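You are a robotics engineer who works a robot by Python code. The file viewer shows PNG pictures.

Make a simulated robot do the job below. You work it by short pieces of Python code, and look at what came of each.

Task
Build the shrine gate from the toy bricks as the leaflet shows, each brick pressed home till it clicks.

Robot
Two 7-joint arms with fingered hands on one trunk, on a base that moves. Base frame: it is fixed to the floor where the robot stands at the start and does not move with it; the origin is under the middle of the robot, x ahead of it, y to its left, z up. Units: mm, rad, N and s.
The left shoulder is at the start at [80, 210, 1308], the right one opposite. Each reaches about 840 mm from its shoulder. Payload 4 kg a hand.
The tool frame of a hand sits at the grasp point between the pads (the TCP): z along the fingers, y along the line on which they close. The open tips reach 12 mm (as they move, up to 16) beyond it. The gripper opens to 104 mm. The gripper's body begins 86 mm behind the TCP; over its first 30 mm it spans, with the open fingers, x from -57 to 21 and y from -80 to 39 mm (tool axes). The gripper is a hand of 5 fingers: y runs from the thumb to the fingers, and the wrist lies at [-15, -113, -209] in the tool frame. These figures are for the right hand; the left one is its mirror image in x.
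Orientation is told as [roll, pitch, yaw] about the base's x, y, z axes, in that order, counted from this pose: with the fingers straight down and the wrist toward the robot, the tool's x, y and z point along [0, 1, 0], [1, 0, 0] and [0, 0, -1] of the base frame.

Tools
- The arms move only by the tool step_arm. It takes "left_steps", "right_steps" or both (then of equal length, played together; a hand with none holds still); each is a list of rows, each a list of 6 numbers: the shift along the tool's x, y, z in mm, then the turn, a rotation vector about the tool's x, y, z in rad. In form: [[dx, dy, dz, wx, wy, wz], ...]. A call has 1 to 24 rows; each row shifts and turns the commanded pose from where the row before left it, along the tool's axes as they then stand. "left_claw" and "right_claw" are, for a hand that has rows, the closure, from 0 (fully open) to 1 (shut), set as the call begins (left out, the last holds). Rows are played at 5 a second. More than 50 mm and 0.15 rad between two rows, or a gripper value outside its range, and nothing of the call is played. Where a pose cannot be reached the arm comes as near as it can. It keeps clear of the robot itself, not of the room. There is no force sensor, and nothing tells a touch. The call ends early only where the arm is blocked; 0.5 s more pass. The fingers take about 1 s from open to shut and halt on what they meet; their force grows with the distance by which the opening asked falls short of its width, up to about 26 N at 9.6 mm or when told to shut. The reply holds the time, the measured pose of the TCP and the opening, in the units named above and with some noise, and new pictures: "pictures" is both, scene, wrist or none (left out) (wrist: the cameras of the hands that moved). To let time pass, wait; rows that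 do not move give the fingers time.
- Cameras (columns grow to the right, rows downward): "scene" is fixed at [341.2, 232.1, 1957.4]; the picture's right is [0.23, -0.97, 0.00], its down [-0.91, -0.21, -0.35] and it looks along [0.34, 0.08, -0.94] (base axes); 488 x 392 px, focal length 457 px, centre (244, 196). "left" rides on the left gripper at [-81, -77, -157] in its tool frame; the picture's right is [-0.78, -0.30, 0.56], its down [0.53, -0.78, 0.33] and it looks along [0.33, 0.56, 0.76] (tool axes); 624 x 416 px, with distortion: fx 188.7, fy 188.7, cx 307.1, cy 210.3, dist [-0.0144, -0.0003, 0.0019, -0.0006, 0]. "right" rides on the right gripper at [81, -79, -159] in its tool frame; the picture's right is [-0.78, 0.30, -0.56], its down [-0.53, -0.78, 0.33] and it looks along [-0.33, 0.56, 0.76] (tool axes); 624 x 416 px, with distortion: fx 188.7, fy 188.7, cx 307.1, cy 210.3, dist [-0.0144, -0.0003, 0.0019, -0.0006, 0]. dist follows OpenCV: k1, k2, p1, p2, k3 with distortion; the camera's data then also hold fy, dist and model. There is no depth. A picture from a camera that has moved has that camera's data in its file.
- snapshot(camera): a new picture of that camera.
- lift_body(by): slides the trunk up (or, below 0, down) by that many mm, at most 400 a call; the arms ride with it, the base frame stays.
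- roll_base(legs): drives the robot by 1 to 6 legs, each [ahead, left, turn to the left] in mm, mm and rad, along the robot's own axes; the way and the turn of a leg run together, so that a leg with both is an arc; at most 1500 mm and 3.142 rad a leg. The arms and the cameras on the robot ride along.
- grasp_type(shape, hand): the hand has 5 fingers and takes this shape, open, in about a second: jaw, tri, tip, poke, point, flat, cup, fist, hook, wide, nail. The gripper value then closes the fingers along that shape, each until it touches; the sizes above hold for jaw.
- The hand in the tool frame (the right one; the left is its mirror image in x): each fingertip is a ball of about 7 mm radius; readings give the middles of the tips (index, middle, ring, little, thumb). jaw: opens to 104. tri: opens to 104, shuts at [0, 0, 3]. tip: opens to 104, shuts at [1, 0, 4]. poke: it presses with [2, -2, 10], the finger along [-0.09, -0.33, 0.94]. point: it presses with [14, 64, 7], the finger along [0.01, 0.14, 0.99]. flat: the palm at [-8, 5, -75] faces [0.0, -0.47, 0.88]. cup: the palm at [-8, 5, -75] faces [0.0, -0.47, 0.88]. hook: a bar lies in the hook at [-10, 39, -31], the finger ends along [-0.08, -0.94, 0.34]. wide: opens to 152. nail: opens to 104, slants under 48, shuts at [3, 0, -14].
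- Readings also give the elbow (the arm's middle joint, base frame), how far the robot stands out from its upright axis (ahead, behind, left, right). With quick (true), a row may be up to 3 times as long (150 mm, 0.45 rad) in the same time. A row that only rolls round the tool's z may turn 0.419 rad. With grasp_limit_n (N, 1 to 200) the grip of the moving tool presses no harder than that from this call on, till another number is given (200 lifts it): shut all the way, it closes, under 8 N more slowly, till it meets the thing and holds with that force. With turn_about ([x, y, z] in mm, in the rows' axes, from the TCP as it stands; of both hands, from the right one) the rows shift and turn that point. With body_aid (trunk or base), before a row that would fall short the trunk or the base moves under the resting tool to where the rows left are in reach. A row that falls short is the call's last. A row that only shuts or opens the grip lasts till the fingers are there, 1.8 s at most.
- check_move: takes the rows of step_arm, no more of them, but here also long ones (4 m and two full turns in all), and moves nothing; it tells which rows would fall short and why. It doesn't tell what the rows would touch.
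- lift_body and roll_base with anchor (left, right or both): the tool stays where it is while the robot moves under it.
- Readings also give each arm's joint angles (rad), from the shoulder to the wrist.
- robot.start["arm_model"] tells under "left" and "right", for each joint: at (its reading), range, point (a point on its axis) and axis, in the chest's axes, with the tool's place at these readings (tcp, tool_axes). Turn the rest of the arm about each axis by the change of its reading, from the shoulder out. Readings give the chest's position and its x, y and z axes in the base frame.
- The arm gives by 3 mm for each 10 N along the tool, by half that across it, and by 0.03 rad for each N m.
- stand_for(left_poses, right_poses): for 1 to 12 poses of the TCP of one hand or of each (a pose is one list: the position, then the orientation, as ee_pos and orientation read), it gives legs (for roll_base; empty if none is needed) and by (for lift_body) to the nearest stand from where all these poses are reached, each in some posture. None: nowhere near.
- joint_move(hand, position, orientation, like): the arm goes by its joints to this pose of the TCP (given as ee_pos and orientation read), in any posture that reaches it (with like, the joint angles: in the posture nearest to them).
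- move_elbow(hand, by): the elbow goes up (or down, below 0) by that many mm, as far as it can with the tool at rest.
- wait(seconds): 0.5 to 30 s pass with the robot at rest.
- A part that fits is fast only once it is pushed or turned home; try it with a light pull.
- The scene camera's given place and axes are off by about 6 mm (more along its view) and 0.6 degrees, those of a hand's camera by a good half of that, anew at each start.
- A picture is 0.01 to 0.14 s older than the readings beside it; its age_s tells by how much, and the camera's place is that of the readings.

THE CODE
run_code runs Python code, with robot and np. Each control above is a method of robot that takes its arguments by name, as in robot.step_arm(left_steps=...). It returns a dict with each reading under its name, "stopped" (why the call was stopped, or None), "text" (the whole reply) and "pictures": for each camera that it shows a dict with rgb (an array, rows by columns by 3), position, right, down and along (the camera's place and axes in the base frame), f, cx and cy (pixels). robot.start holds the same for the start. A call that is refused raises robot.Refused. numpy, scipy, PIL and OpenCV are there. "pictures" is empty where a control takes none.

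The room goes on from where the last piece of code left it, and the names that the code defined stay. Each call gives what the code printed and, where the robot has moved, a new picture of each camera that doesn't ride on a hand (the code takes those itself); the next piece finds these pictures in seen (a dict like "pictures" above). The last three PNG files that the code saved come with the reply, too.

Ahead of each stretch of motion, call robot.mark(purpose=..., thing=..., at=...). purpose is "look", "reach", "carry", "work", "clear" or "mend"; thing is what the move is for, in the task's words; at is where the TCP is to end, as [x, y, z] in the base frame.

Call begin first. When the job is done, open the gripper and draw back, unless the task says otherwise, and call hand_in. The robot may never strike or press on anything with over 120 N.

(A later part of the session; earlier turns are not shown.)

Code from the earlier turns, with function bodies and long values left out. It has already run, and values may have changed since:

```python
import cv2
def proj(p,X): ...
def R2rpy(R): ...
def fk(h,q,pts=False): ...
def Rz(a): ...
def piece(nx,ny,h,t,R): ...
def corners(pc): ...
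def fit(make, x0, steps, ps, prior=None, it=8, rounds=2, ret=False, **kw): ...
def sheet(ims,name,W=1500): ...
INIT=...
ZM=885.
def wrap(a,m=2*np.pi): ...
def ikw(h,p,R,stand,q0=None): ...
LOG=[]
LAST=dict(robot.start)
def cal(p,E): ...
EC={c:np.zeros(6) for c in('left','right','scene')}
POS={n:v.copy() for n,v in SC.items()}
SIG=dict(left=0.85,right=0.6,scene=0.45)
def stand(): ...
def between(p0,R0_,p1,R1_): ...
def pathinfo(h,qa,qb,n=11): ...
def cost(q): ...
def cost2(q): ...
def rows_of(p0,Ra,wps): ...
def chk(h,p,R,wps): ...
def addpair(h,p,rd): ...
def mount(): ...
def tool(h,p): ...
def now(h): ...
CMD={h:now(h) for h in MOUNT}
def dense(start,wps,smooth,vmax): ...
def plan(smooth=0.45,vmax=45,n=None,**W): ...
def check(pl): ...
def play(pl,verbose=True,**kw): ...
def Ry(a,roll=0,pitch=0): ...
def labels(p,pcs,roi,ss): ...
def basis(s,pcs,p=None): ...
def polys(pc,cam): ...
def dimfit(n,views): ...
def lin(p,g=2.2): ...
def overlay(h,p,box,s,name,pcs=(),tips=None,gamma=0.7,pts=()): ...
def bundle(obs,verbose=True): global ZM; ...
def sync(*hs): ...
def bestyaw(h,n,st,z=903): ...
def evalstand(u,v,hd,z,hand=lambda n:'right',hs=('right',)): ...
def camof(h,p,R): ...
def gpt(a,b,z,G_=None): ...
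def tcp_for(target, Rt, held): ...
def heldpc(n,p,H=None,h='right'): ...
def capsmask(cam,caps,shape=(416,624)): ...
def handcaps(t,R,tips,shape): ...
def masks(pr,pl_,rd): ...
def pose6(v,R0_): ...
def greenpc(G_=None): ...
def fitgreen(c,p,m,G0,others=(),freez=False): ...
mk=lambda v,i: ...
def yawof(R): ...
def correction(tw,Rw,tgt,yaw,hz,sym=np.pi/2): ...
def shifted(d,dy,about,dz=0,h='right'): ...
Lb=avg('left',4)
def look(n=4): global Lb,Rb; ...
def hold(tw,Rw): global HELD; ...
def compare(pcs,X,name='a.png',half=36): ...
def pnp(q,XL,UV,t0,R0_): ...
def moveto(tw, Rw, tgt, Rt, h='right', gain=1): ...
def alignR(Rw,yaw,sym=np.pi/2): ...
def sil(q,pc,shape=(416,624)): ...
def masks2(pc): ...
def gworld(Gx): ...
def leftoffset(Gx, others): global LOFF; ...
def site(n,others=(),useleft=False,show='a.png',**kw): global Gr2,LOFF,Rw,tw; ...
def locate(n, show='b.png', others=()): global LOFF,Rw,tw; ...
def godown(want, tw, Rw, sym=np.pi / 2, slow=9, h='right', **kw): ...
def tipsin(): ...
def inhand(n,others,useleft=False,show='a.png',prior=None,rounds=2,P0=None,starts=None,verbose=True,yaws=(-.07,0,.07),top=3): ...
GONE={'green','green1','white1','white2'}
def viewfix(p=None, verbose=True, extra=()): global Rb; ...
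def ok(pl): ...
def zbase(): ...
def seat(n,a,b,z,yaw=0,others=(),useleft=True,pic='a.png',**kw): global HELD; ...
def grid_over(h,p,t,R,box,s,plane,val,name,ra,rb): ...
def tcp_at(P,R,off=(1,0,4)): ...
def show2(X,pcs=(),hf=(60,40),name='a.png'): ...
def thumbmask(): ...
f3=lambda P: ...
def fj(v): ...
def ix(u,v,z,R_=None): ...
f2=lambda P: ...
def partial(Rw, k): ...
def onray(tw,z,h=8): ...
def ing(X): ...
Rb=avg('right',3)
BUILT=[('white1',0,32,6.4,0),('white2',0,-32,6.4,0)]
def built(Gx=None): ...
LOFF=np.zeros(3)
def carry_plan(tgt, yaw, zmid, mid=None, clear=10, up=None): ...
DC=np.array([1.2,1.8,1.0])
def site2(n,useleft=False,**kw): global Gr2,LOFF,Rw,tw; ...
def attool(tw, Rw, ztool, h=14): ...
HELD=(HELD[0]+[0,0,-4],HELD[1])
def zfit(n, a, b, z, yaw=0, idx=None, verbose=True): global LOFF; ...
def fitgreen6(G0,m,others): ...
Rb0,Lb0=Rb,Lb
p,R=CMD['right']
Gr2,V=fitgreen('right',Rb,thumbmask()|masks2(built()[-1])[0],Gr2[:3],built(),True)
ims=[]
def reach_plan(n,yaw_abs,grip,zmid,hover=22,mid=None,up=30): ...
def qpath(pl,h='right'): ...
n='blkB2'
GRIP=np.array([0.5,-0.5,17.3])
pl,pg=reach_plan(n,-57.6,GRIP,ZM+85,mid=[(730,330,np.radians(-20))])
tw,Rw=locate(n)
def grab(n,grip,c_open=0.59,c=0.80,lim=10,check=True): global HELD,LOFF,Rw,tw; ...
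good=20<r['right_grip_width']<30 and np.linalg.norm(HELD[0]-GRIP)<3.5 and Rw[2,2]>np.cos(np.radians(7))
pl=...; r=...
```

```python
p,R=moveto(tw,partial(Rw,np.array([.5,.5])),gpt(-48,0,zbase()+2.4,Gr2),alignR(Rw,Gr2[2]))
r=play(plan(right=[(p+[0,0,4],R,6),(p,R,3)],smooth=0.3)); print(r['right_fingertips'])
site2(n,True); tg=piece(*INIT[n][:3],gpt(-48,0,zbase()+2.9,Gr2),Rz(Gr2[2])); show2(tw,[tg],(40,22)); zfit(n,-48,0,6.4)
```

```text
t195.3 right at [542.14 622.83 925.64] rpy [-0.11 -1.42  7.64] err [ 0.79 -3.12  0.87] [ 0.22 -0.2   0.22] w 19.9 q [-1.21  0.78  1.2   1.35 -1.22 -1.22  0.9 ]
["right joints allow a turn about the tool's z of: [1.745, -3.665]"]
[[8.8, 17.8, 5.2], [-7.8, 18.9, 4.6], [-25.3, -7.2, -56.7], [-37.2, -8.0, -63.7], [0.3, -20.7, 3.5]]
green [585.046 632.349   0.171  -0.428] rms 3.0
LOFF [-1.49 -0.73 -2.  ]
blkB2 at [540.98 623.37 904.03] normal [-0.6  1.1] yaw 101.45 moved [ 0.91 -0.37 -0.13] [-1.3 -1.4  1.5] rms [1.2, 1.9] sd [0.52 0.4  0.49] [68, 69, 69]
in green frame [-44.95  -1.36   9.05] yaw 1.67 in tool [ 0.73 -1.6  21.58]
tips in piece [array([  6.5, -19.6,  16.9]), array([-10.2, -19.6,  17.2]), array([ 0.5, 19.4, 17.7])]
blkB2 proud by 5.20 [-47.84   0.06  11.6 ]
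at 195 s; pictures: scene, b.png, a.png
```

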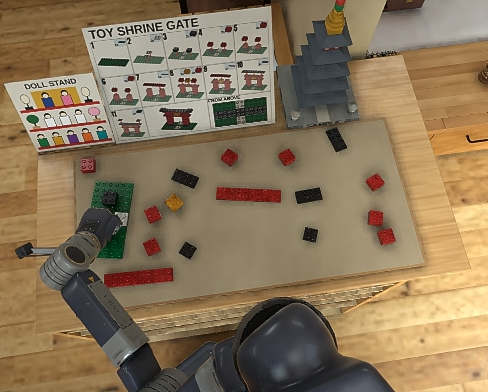

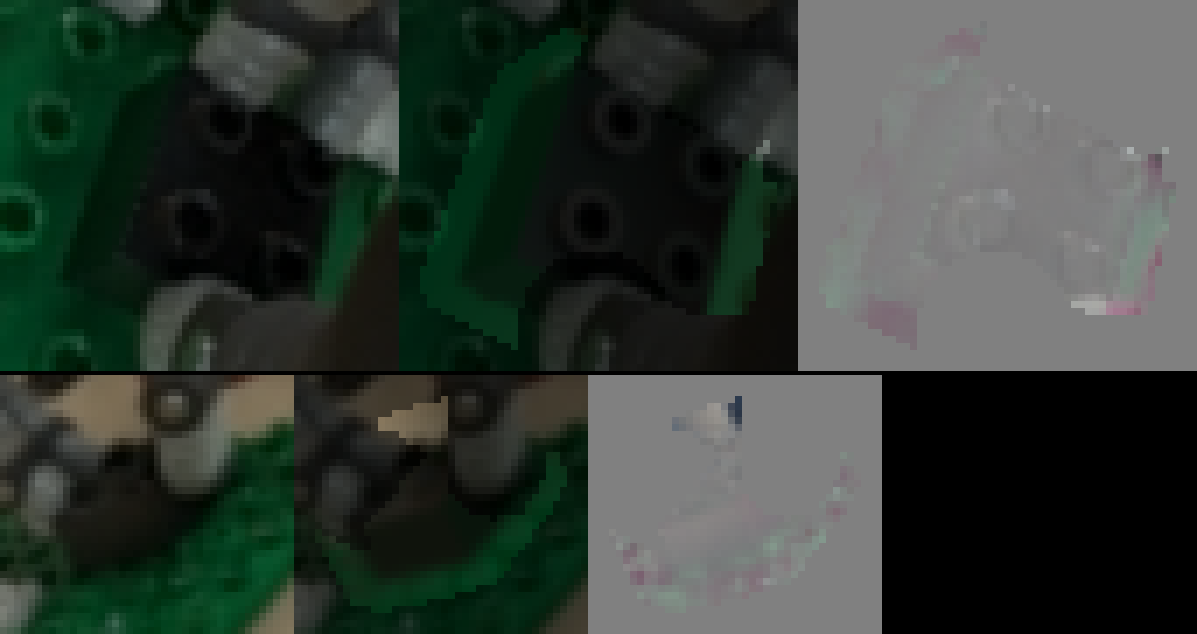

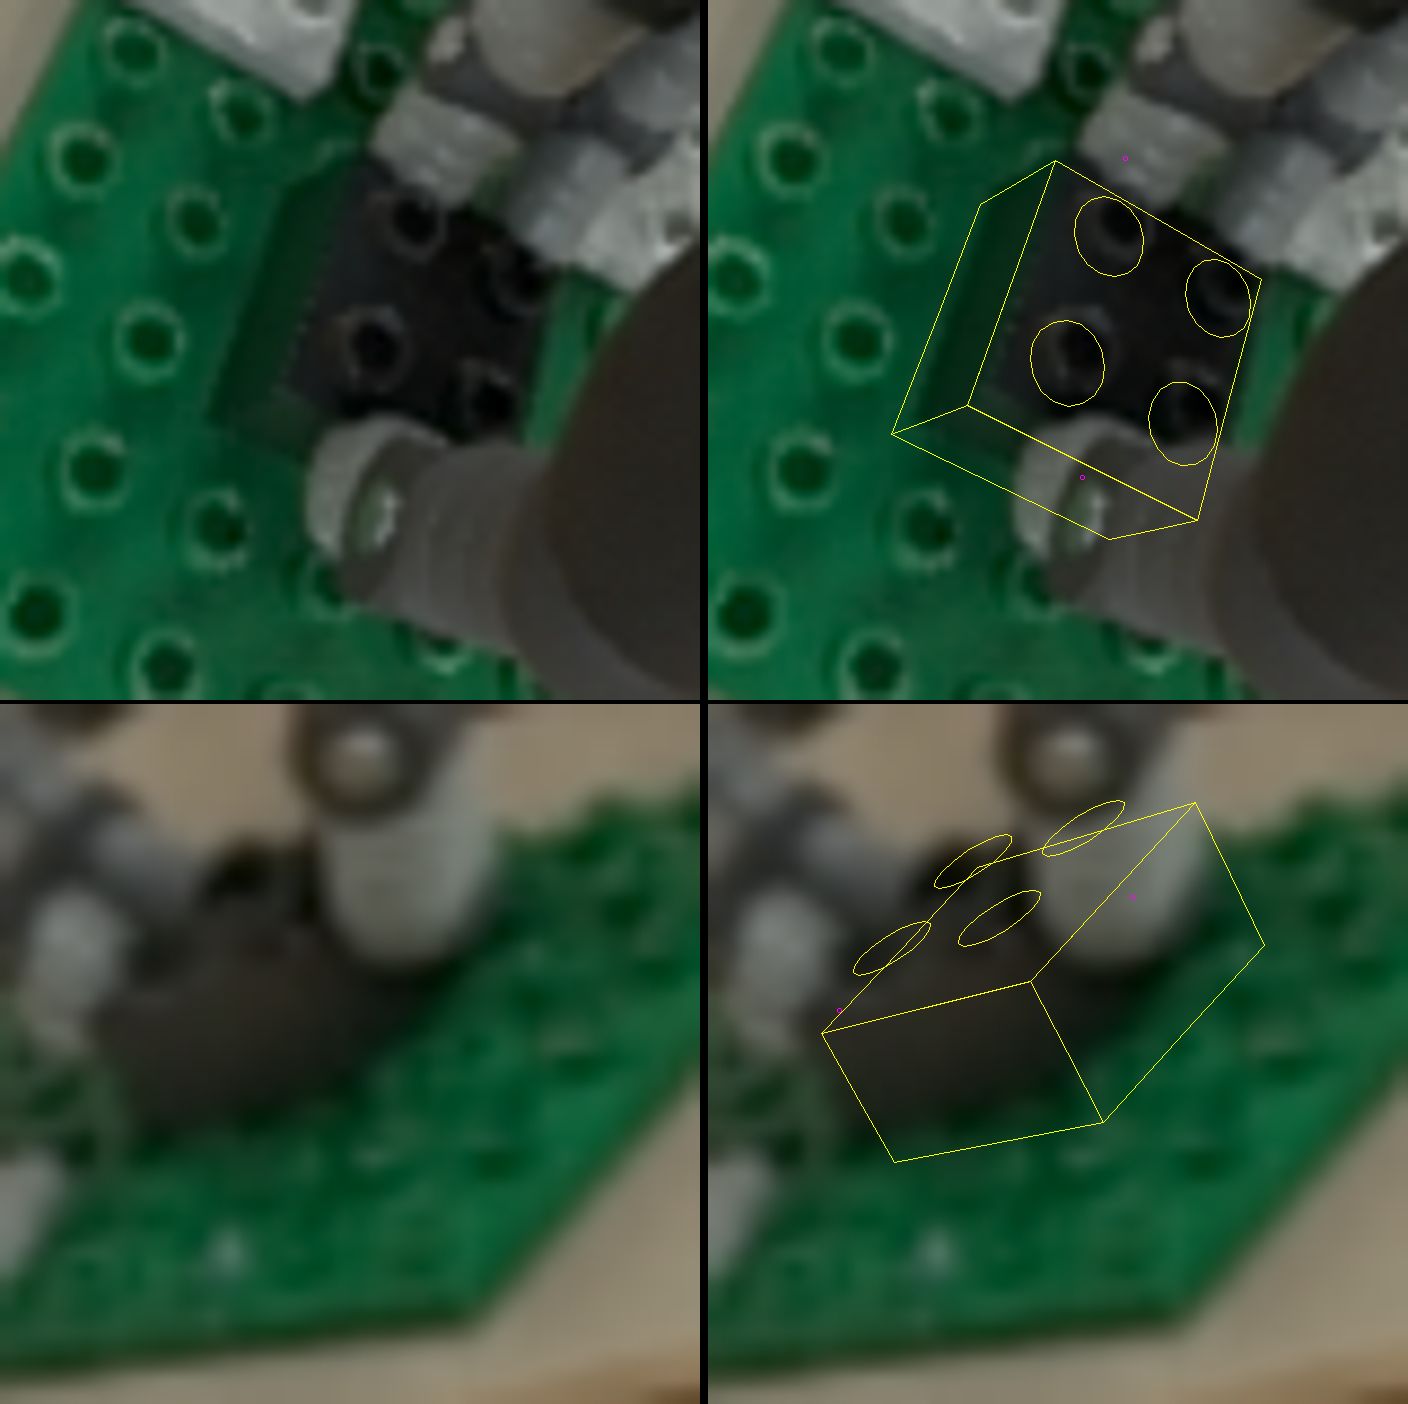

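```python
def atz(tw,Rw,z,h=14):
    cam=cal(Rb,EC['right'])['position']; d=tw+Rw[:,2]*h-cam; return tw+d*(z-tw[2])/d[2]
tw_=atz(tw,Rw,zbase()+4.3); print(ing(tw_))
p,R=moveto(tw_,Rz(yawof(Rw)-0.005),gpt(-48.2,0,tw_[2]-0.8,Gr2),alignR(Rw,Gr2[2]))
r=play(plan(right=[(p,R)],smooth=0.3,n=3)); print(r['right_fingertips'])
site2(n,True); tg=piece(*INIT[n][:3],gpt(-48,0,zbase()+2.9,Gr2),Rz(Gr2[2])); show2(tw,[tg],(40,22)); zfit(n,-48,0,6.4)
```

```text
[-45.73  -0.57  10.7 ]
t196.4 right at [539.84 623.43 924.64] rpy [-0.16 -1.16  6.21] err [ 1.06 -2.61  0.67] [0.13 0.05 0.16] w 20.1 q [-1.2   0.78  1.19  1.33 -1.24 -1.23  0.93]
["right joints allow a turn about the tool's z of: [1.745, -3.665]"]
[[9.0, 16.7, 4.9], [-7.8, 18.9, 4.6], [-25.3, -7.2, -56.7], [-37.2, -8.0, -63.7], [-0.4, -20.9, 4.0]]
green [585.364 631.95    0.17    0.482] rms 3.0
LOFF [-2.85  0.64 -0.22]
blkB2 at [539.11 622.95 901.98] normal [0.6 0.9] yaw 99.87 moved [ 0.5  -1.02 -1.05] [ 0.4  0.9 -0.2] rms [1.4, 2.0] sd [0.47 0.34 0.52] [69, 68, 68]
in green frame [-47.11  -1.05   6.09] yaw 0.13 in tool [-0.33 -1.23 22.64]
tips in piece [array([  8. , -17.9,  18.4]), array([ -8.9, -19. ,  18.6]), array([ 1. , 20.2, 18. ])]
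blkB2 proud by 1.68 [-47.94   0.04   8.08]
at 196 s; pictures: scene, b.png, a.png
```

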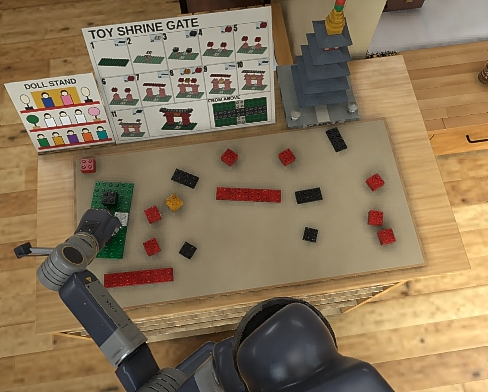

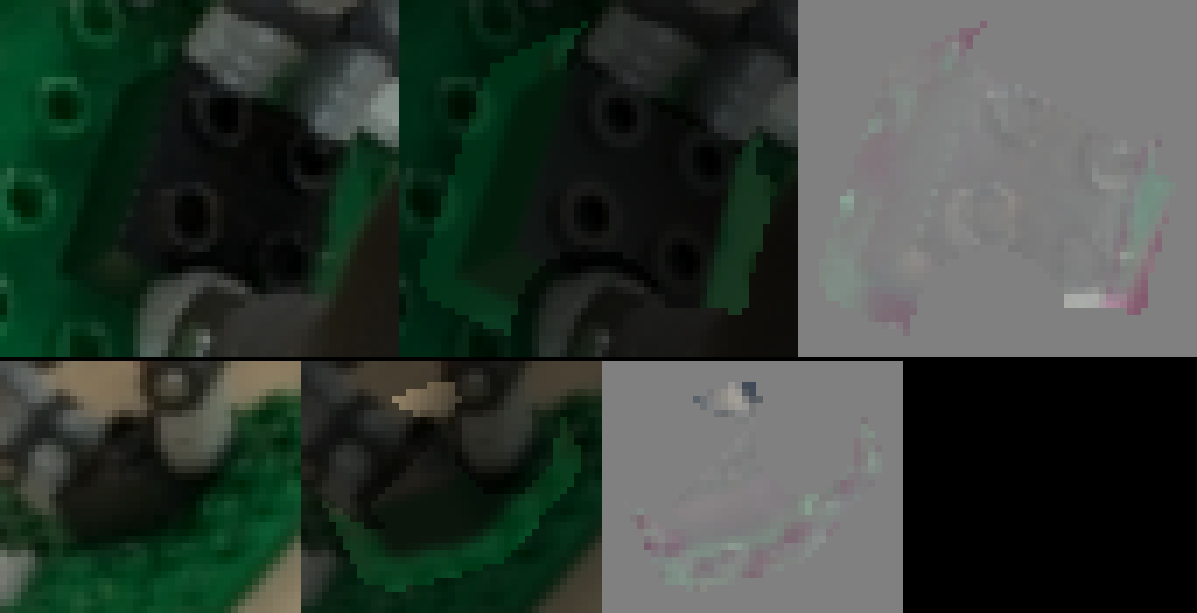

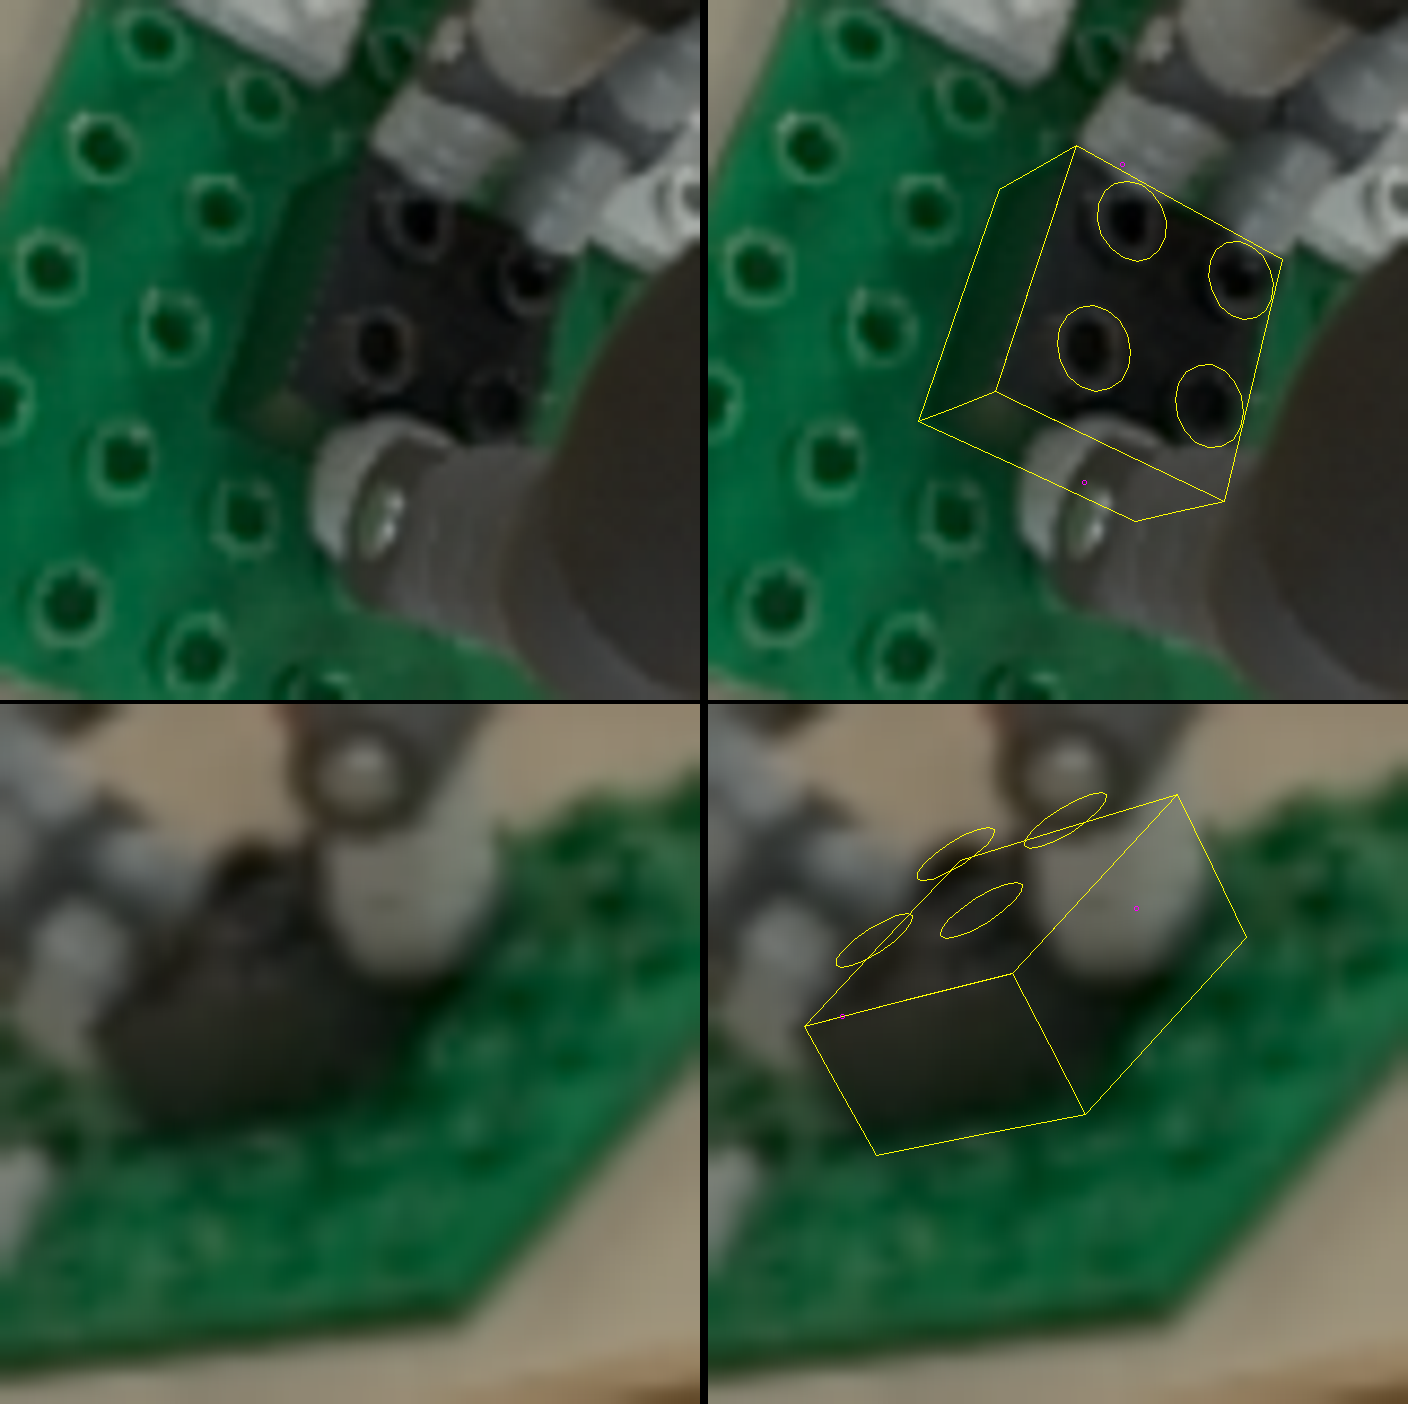

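```python
p,R=CMD['right']
robot.mark(purpose='work',thing='second black 2x2 brick: press it home',at=(p+[0,0,-10]).round().tolist())
z0=ing(tool('right',Rb)[0])[2]
r=play({'right':[(p+[0,0,-k],R) for k in (3,6.5,10)]}); print(r['right_fingertips'])
look(); P0=piece(*INIT[n][:3],gpt(-48,0,zbase(),Gr2),Rz(Gr2[2]))
Gr2,V=fitgreen('right',Rb,thumbmask()|masks2(P0)[0],Gr2[:3],built()+[P0],True); print(Gr2.round(3),'went down',z0-ing(tool('right',Rb)[0])[2])
zfit(n,-48,0,6.4); tg=piece(*INIT[n][:3],gpt(-48,0,zbase(),Gr2),Rz(Gr2[2])); show2(tg['t'],[tg],(40,22))
```

```text
t197.3 right at [538.89 622.53 918.64] rpy [-0.   -1.11  6.38] err [ 0.1  -3.51  4.67] [0.29 0.12 0.34] w 20.5 q [-1.2   0.77  1.19  1.32 -1.23 -1.22  0.94]
["right joints allow a turn about the tool's z of: [1.571, -3.491]"]
[[9.0, 16.7, 4.9], [-7.9, 20.1, 5.0], [-25.3, -7.2, -56.7], [-37.2, -8.0, -63.7], [-0.1, -19.0, 3.3]]
[585.08  631.609   0.174   0.652] went down 6.16
blkB2 proud by 0.55 [-47.99   0.02   6.95]
at 197 s; pictures: scene, a.png
```

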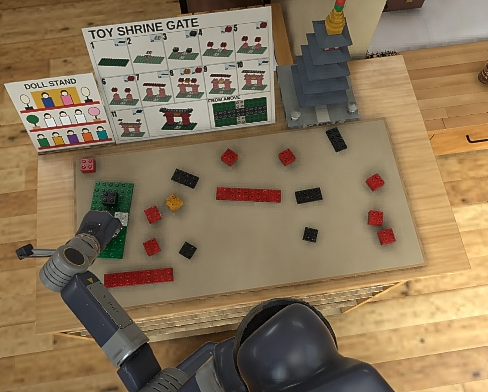

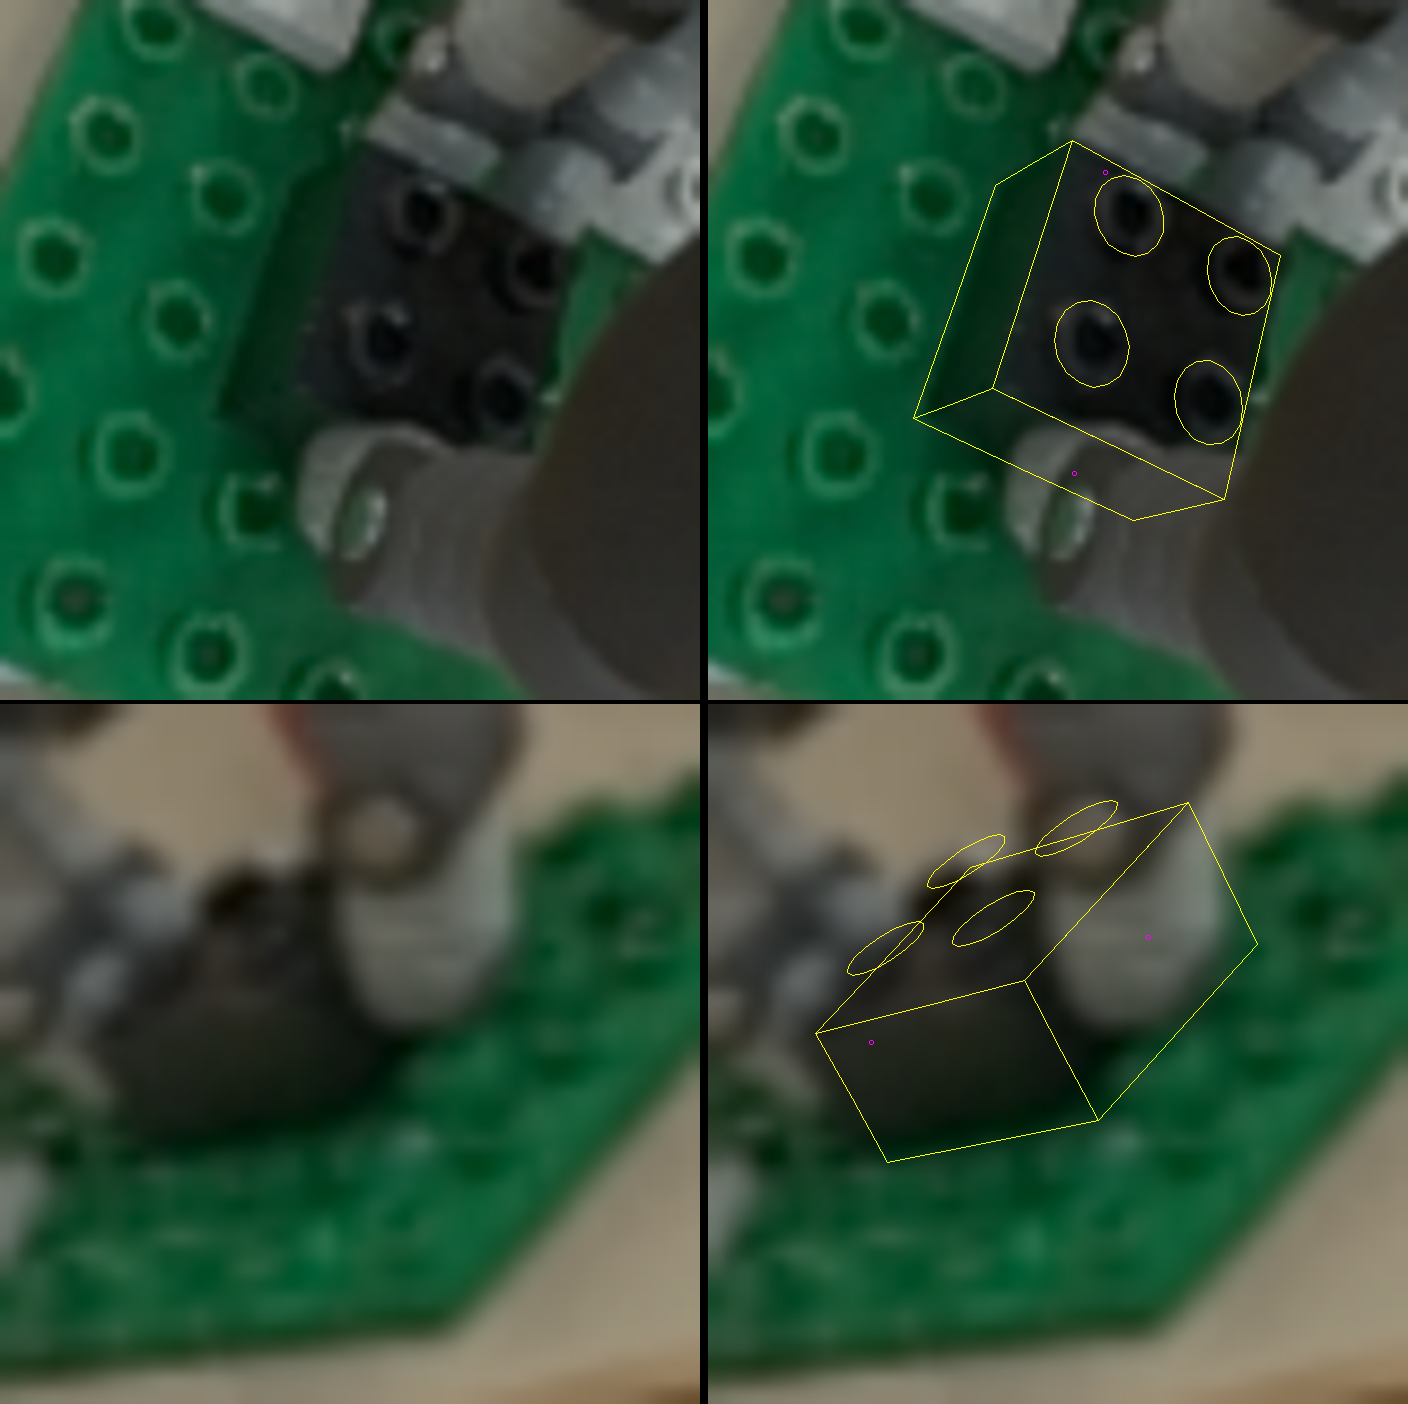

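```python
THUMB=np.array([0.2,-29.0,3.0])
def refit(extra=()):
    global Gr2
    look(); m=thumbmask()
    Gr2,V=fitgreen('right',Rb,m,Gr2[:3],built()+list(extra),True); return Gr2
def thumbpress(a,b,ztop,give=8.5,c=0.60,load0=0,release=True):
    # ztop: height of the top face (seated) over the mat
    p,R=CMD['right']; t,Rt_=tool('right',Rb); dc=p-t+[0,0,load0]
    P=lambda z:gpt(a,b,ZM+Gr2[3]+z,Gr2)-Rt_@THUMB+dc
    hi=P(ztop+4.5+8+3); W=[]
    pre=[(p+[0,0,load0*.6],R),(p+[0,0,load0],R)] if release else []
    CMD0=CMD['right']; CMD['right']=(p+[0,0,load0],R)
    rest=plan(right=[(np.r_[p[:2],hi[2]],R,12),(hi+[0,0,1],R,14),(P(ztop+9),R,7)],smooth=0.25)['right']; CMD['right']=CMD0
    r=play({'right':pre+rest+[(P(ztop+7.5-k),R) for k in (2,2+(give-2)/2+.5,give+1.5)]},right_claw=c); print(r['right_fingertips'])
    return r
r=thumbpress(-48,0,25.6,load0=5)
BUILT.append((n,-48,0,6.4,0)); GONE.add(n)
refit(); t,R=tool('right',Rb); print(Gr2.round(3),'thumb',ing(t+R@np.array(r['right_fingertips'][4])))
show2(built()[-1]['t'],[built()[-1]],(50,22))
```

```text
t199.9 right at [566.73 628.96 930.15] rpy [ 0.1  -0.79  6.42] err [ 0.24 -0.85  7.09] [0.35 0.45 0.38] w 41.4 q [-1.11  0.82  1.18  1.3  -1.23 -1.2   0.87]
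["right joints allow a turn about the tool's z of: [1.396, -3.316]"]
[[9.2, 28.4, 3.8], [-8.1, 27.9, 3.3], [-25.8, -6.8, -56.2], [-35.4, -8.4, -62.1], [0.0, -28.0, 2.9]]
[585.652 633.044   0.171  -1.343] thumb [-47.25   0.82  32.79]
at 200 s; pictures: scene, a.png
```

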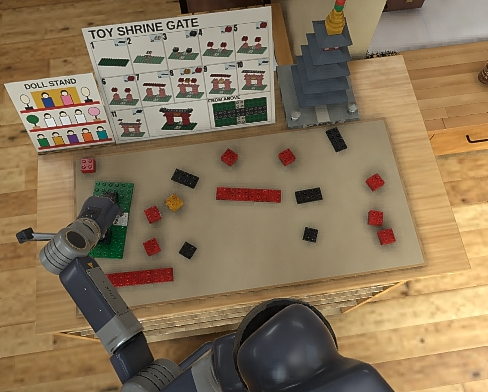

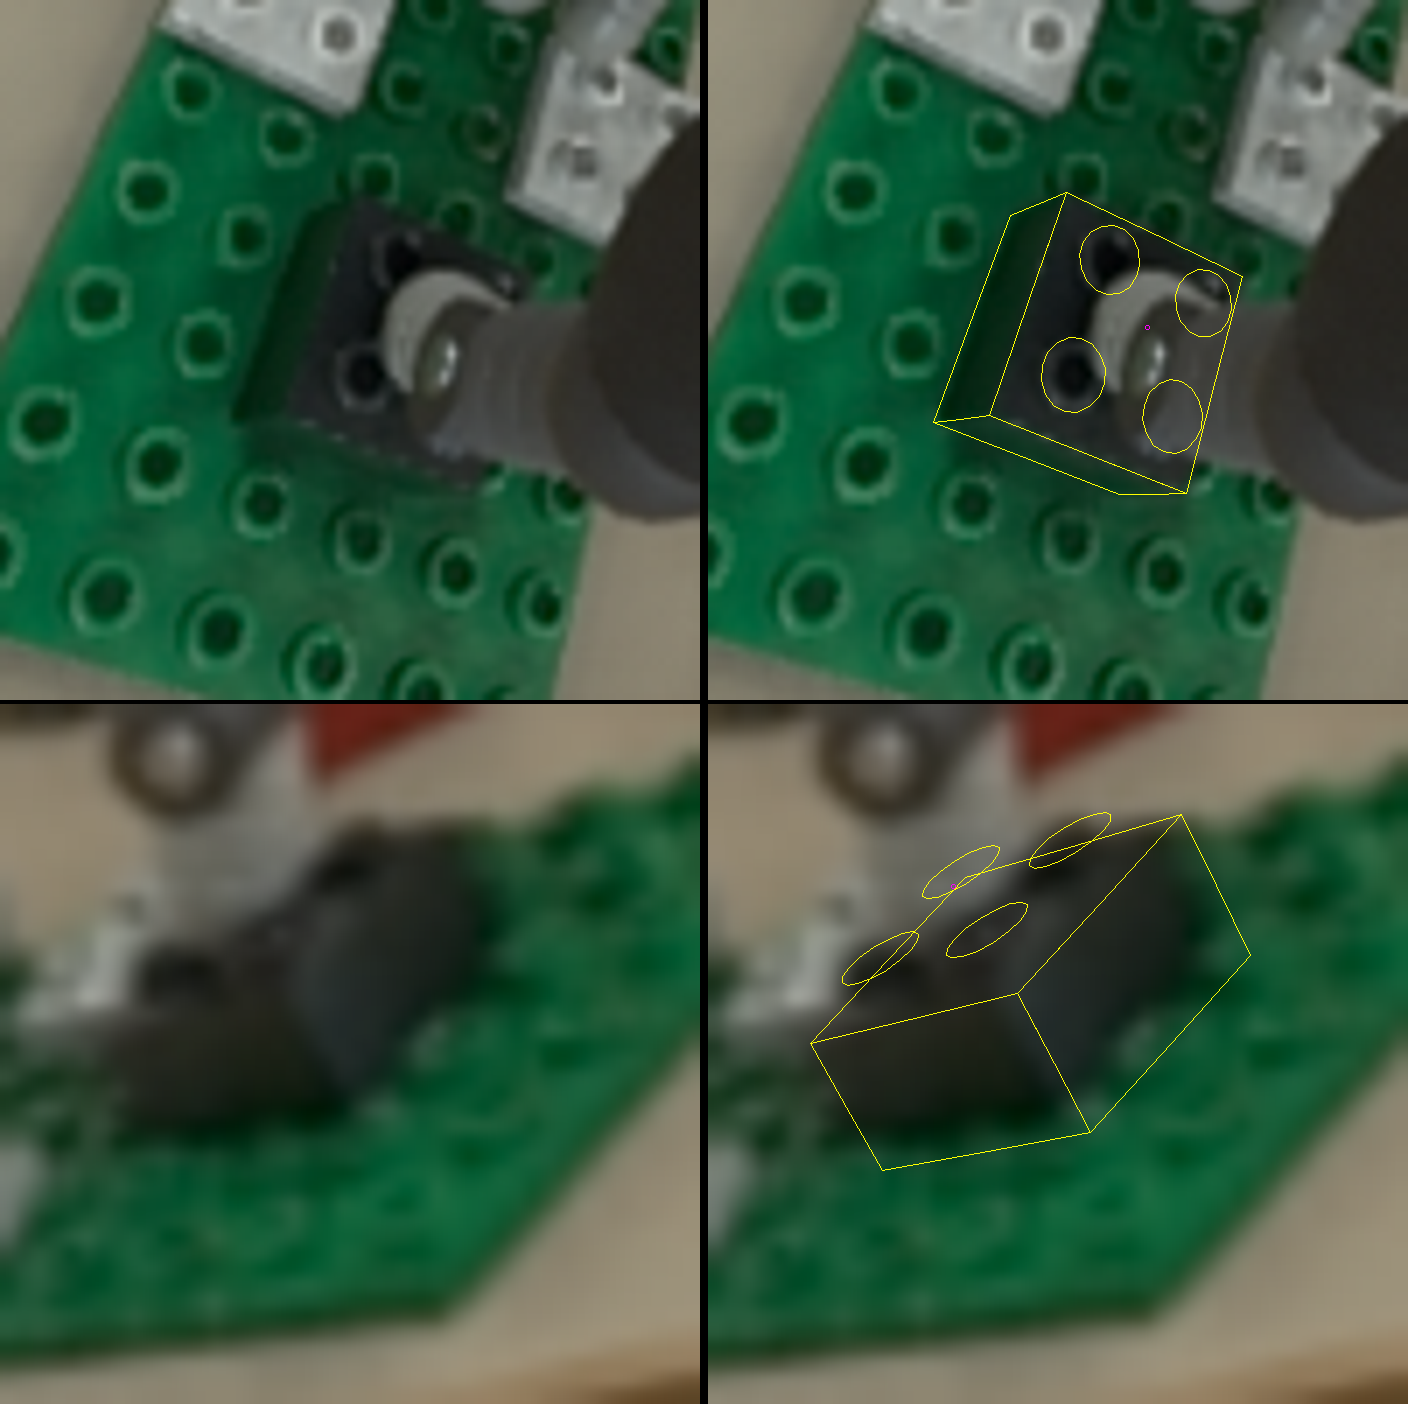

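```python
import time
def ordered(pcs,cam): return sorted(pcs,key=lambda pc:(round(pc['t'][2]),-np.linalg.norm(pc['t'][:2]-cam[:2])))
def fitall(m,hide=(),show=None,c='right',p=None,G0=None):
    q=cal(lin(Rb if p is None else p,1.4),EC[c]); G0=Gr2 if G0 is None else G0
    for pc in hide:
        M=np.zeros(m.shape,np.uint8); cv2.fillConvexPoly(M,cv2.convexHull(proj(q,corners(pc)).round().astype(np.int32)),1); m=m|(cv2.dilate(M,np.ones((7,7),np.uint8))>0)
    B0=built(G0); idx=sorted(range(len(B0)),key=lambda i:(round(B0[i]['t'][2]),-np.linalg.norm(B0[i]['t'][:2]-q['position'][:2])))
    def mk(v,i): B=built(v); return [gworld(v)]+[B[i] for i in idx],None
    x0=np.r_[G0[:3],0]
    x,sd,V=fit(mk,x0,[.3,.3,.004,.3],[(q,dict(mask=m,sig=SIG[c]))],prior=(x0,[3,3,.05,2]),pad=3,sc=12,ss=4,rounds=1)
    if show: sheet([V[0].show(3)],show)
    return x,V[0]
def leave_plan(n,yaw_abs,grip,zmid,mid=None,up=22,hover=22): return reach_plan(n,yaw_abs,grip,zmid,hover=hover,mid=mid,up=up)
n='red1'; GRIP=np.array([0.5,-0.7,13.7])
pl,pg=reach_plan(n,18.7,GRIP,ZM+72,up=28,hover=24); print(ok(pl),len(pl['right'])); qpath(pl)
robot.mark(purpose='reach',thing='red 2x2 brick',at=pg.round().tolist())
r=play(pl,right_claw=0.55); print(r['right_fingertips'])
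look(); t0=time.time(); Gr2,V=fitall(thumbmask(),show='c.png'); print(Gr2.round(3),time.time()-t0)
print(fitgreen('right',Rb,thumbmask(),Gr2[:3],built(),True)[0].round(3))
for B in BUILT: zfit(*B)
tw,Rw=locate(n,show=None); tipsin(); show2(tw,[piece(*INIT[n][:3],tw,Rw)],(70,20))
```

```text
every row is in reach 9
min q2 0.79  min margin 0.46  max err 0.0 [-0.38  1.08  0.69  0.5  -1.05 -0.99  0.8 ]
t202.7 right at [707.73 725.44 933.74] rpy [ 0.12 -0.09 18.6 ] err [-0.71 -2.68 -0.37] [ 0.14 -0.04 -0.1 ] w 46.2 q [-0.47  1.1   0.99  0.58 -1.26 -0.93  0.72]
["right joints allow a turn about the tool's z of: [0.349, -1.396]"]
[[8.9, 29.7, 3.7], [-7.7, 30.5, 4.2], [-25.8, -6.8, -56.2], [-35.4, -8.4, -62.1], [0.2, -31.3, 2.7]]
[585.651 632.323   0.173  -0.154] 2.7569806575775146
[585.681 632.337   0.174  -0.042]
white1 proud by 0.79 [ 0.17 32.33  7.19]
white2 proud by 0.00 [  0.  -32.    6.4]
blkB1 proud by -0.13 [47.91  0.    6.27]
blkB2 proud by 0.00 [-48.    0.    6.4]
red1 at [706.09 726.91 896.13] normal [-0.   0.1] yaw 18.93 moved [-0.33  0.34  0.72] [-0.1 -0.   0.2] rms [4.6] sd [0.24 0.12 0.38] [228, 228, 230]
in tool [ 1.84 -1.15 37.61]
tips in piece [array([30.8,  6.8, 34. ]), array([31.5, -9.8, 33.4]), array([-30.2,  -1.6,  34.9])]
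at 203 s; pictures: scene, c.png, a.png
```

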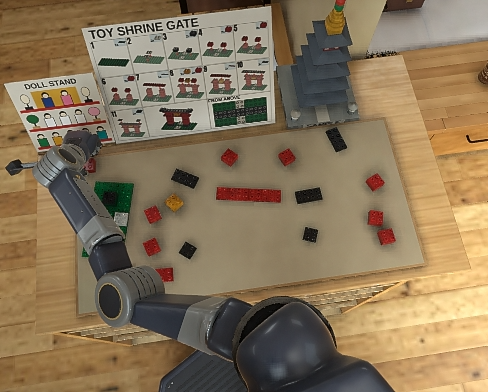

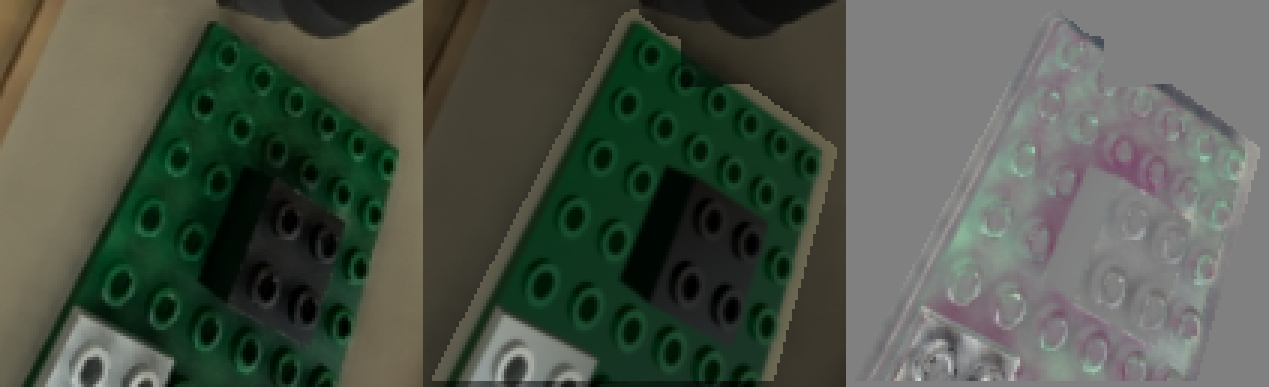

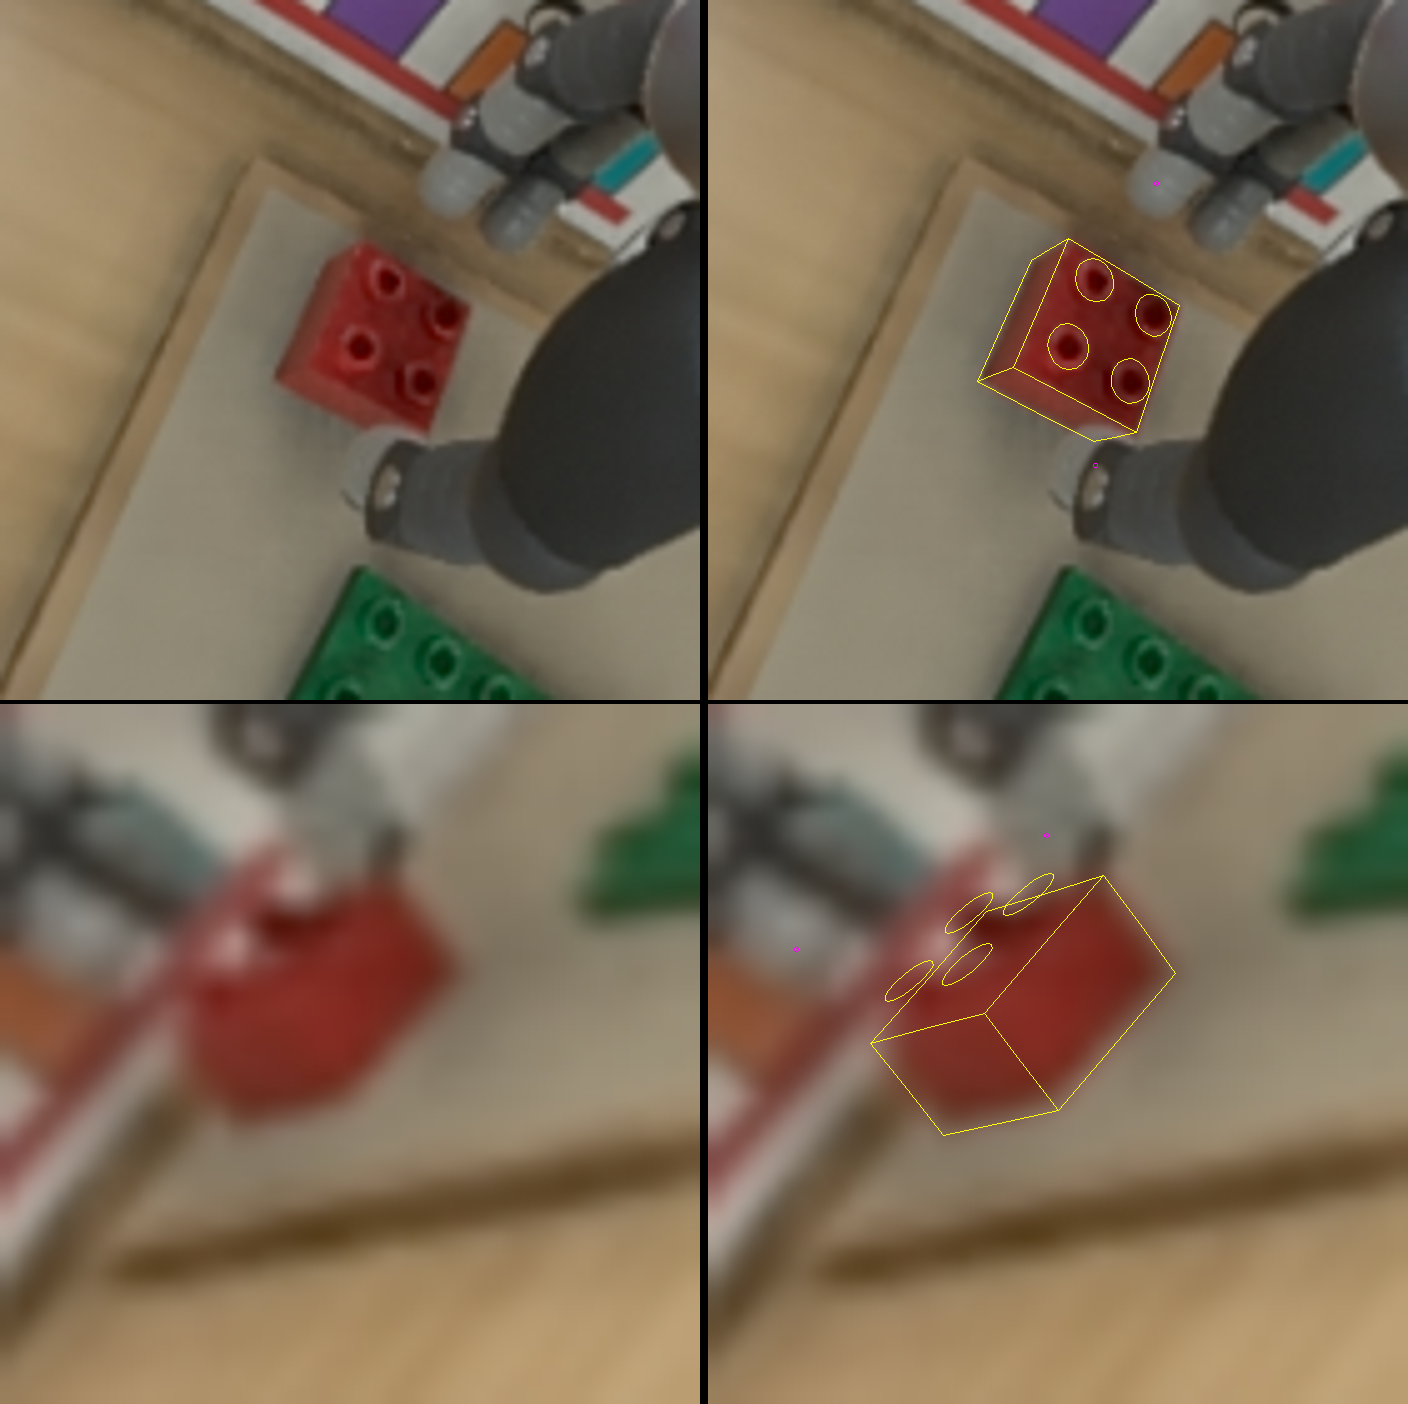

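```python
def site3(n,useleft=False,show=None,**kw):
    global Gr2,tw,Rw,LOFF
    look(); P0=heldpc(n,Rb); m=masks2(P0)[0]|thumbmask()
    Gr2,V1=fitall(m,[P0]); print('green',Gr2.round(3),'rms %.1f'%V1.rms)
    LOFF=np.zeros(3); cam=Rb['position']
    if useleft:
        Gl,V=fitall(masks2(P0)[1],[P0],c='left',p=Lb); LOFF=np.r_[Gr2[:2]-Gl[:2],Gr2[3]-Gl[3]]; print('LOFF',LOFF.round(2))
    tw,Rw=inhand(n,[gworld(Gr2)]+ordered(built(),cam),useleft=useleft,show=show,verbose=False,**kw); hold(tw,Rw)
    print('in green frame',ing(tw),'yaw %.2f'%np.degrees(wrap(yawof(Rw)-Gr2[2],np.pi/2)),'tilt a,b',np.degrees(Rz(-Gr2[2])@Rw[:,2])[:2].round(1),'in tool',HELD[0].round(2)); tipsin()
def show1(X,pcs=(),hf=(45,22),name='a.png',S=250):
    ims=[]
    for h,p,k in(('right',Rb,hf[0]),('left',Lb,hf[1])):
        p=dict(p)
        if h=='left': p['position']=p['position']+LOFF
        u=proj(cal(p,EC[h]),X).round().astype(int); box=(u[0]-k,u[1]-k,u[0]+k,u[1]+k)
        ims+=[overlay(h,p,box,S/k,None,[]),overlay(h,p,box,S/k,None,pcs)]
    sheet(ims,name,W=4*S+20)
def pickcarry(n,a,z,zmid,mid=None,up=40,yaw=0,what='red 2x2 brick',c=0.765,lim=6,c_open=0.59):
    r=grab(n,GRIP,c_open=c_open,c=c,lim=lim)
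    good=20<r['right_grip_width']<31 and np.linalg.norm(HELD[0]-GRIP)<3.5 and Rw[2,2]>np.cos(np.radians(7))
    if not good: print('GRIP DOUBTFUL'); show1(tw,[piece(*INIT[n][:3],tw,Rw)]); return False
    robot.mark(purpose='carry',thing=what,at=(gpt(a,0,ZM+z,Gr2)+[0,0,GRIP[2]]).round().tolist())
    pl=carry_plan(gpt(a,0,ZM+z+4.5,Gr2),Gr2[2]+yaw,zmid,mid=mid,up=up,clear=8); print(ok(pl),len(pl['right'])); qpath(pl)
    if not ok(pl).startswith('every'): return False
    r=play(pl); print(r['right_fingertips'])
    site3(n,True); show1(tw,[piece(*INIT[n][:3],tw,Rw)]); return True
pickcarry(n,48,25.6,ZM+72,up=42)
```

```text
["right joints allow a turn about the tool's z of: [0.175, -1.396]"]
t205.5 right at [706.66 727.59 911.42] rpy [ 0.01 -0.24 19.06] err [-0.96 -1.75  1.22] [ 0.08 -0.23  0.03] w 24.3 q [-0.43  1.09  0.96  0.49 -1.28 -0.88  0.79]
["right joints allow a turn about the tool's z of: [0.175, -1.396]"]
[[8.0, 19.3, 3.9], [-9.1, 19.2, 3.7], [-24.6, -7.1, -60.6], [-36.9, -7.0, -66.7], [0.2, -18.1, 2.9]]
red1 at [707.59 725.83 901.84] normal [-4.1  3.8] yaw 16.97 moved [ 1.7  -2.02  4.13] [-3.7 -4.2 -2. ] rms [4.1] sd [0.64 0.36 0.84] [110, 107, 108]
in tool [-2.   0.3  9.6]
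tips in piece [array([18.9, 10.2,  5.7]), array([19.4, -6.9,  4.4]), array([-18.1,   0.9,   7.6])]
GRIP DOUBTFUL
at 206 s; pictures: scene, c.png, a.png
```

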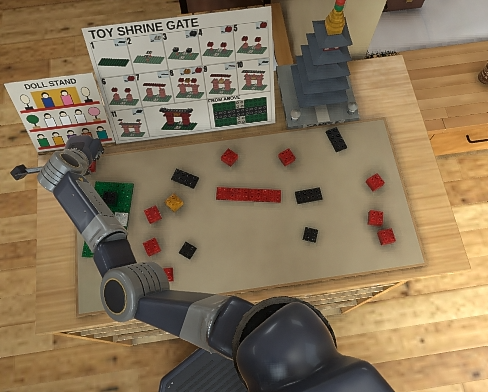

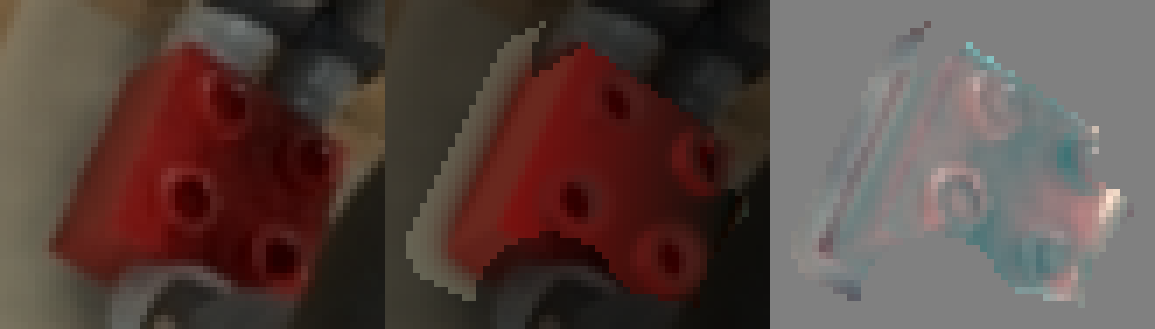

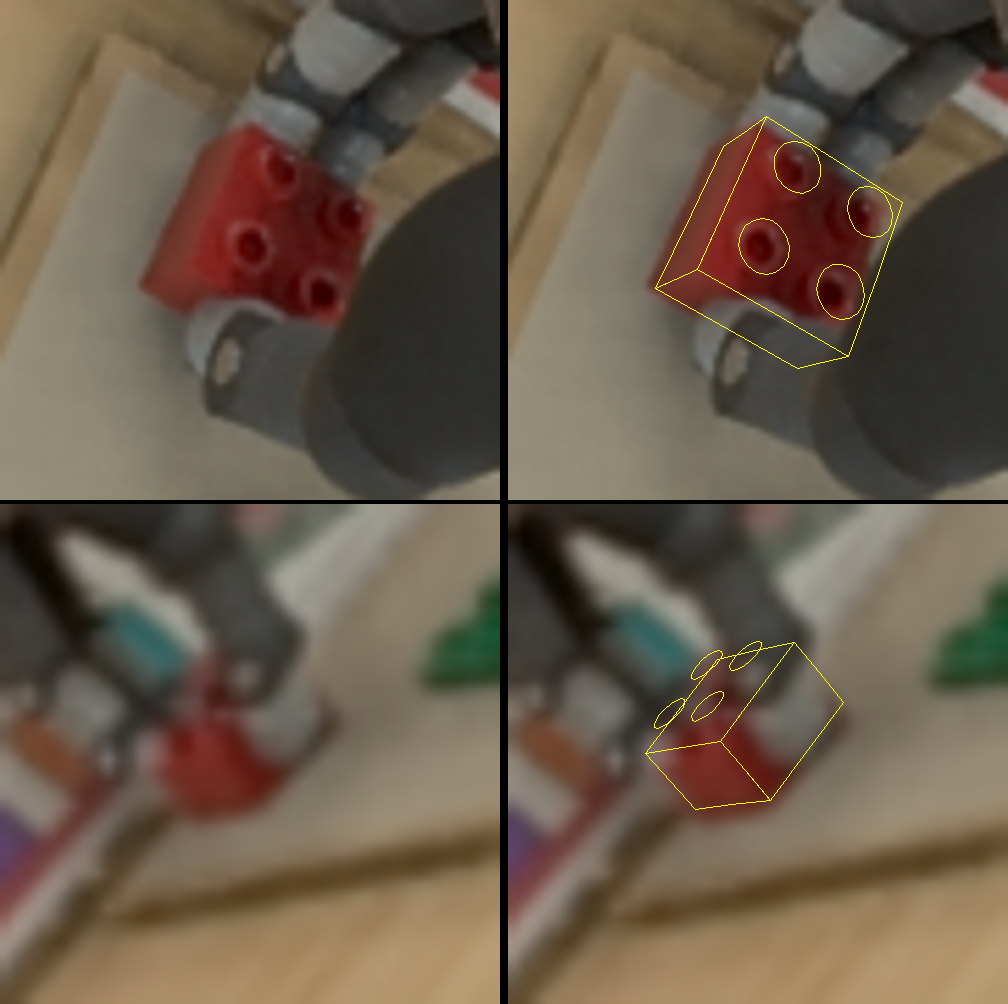

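```python
u0=proj(cal(Rb,EC['right']),tw).round().astype(int)-45; s=250/45
P=(np.array([(200,420),(183,345),(188,318),(210,300),(240,294),(267,300),(285,313),(300,318),(334,320),(344,288),(363,248),(398,203),(443,173),(500,150),(700,150),(700,700),(400,600)])+.5)/s-.5+u0
M=np.zeros((416,624),np.uint8); cv2.fillPoly(M,[(P*4).round().astype(np.int32)],1,cv2.LINE_8,2); MT=cv2.dilate(M,np.ones((3,3),np.uint8))>0
_masks2=masks2 if '_masks2' not in globals() else _masks2
def masks2(pc):
    out=_masks2(pc)
    if LAST['right_shape']=='tri' and LAST['right_grip_width']<32: out[0]=out[0]|MT
    return out
t,R=tool('right',Rb); HELD=(np.array([0.5,0.3,15.3]),R.T@Rz(np.radians(18.9)))
for pr in ([3,3,1.5,.04,.04,.06],[3,3,3,.1,.1,.1]):
    a_,b_=inhand(n,[],show='c.png',prior=pr,starts=[(a,b,0) for a in(-1.5,0,1.5) for b in(-1.5,0,1.5)]); print((R.T@(a_-t)).round(2))
tw,Rw=a_,b_
show1(tw,[piece(*INIT[n][:3],tw,Rw)])
```

```text
red1 at [710.34 724.97 897.52] normal [-5.1  4.1] yaw 17.20 moved [ 3.5  -3.21  1.4 ] [-4.  -5.2 -1.7] rms [3.5] sd [0.61 0.35 0.79] [66, 65, 66]
[-3.67  2.57 13.91]
red1 at [709.61 725.6  899.91] normal [-5.9  4.5] yaw 18.58 moved [ 2.77 -2.58  3.79] [-4.4 -5.9 -0.3] rms [3.7] sd [0.47 0.25 0.6 ] [66, 65, 64]
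[-2.84  2.09 11.52]
at 206 s; pictures: c.png, a.png
```

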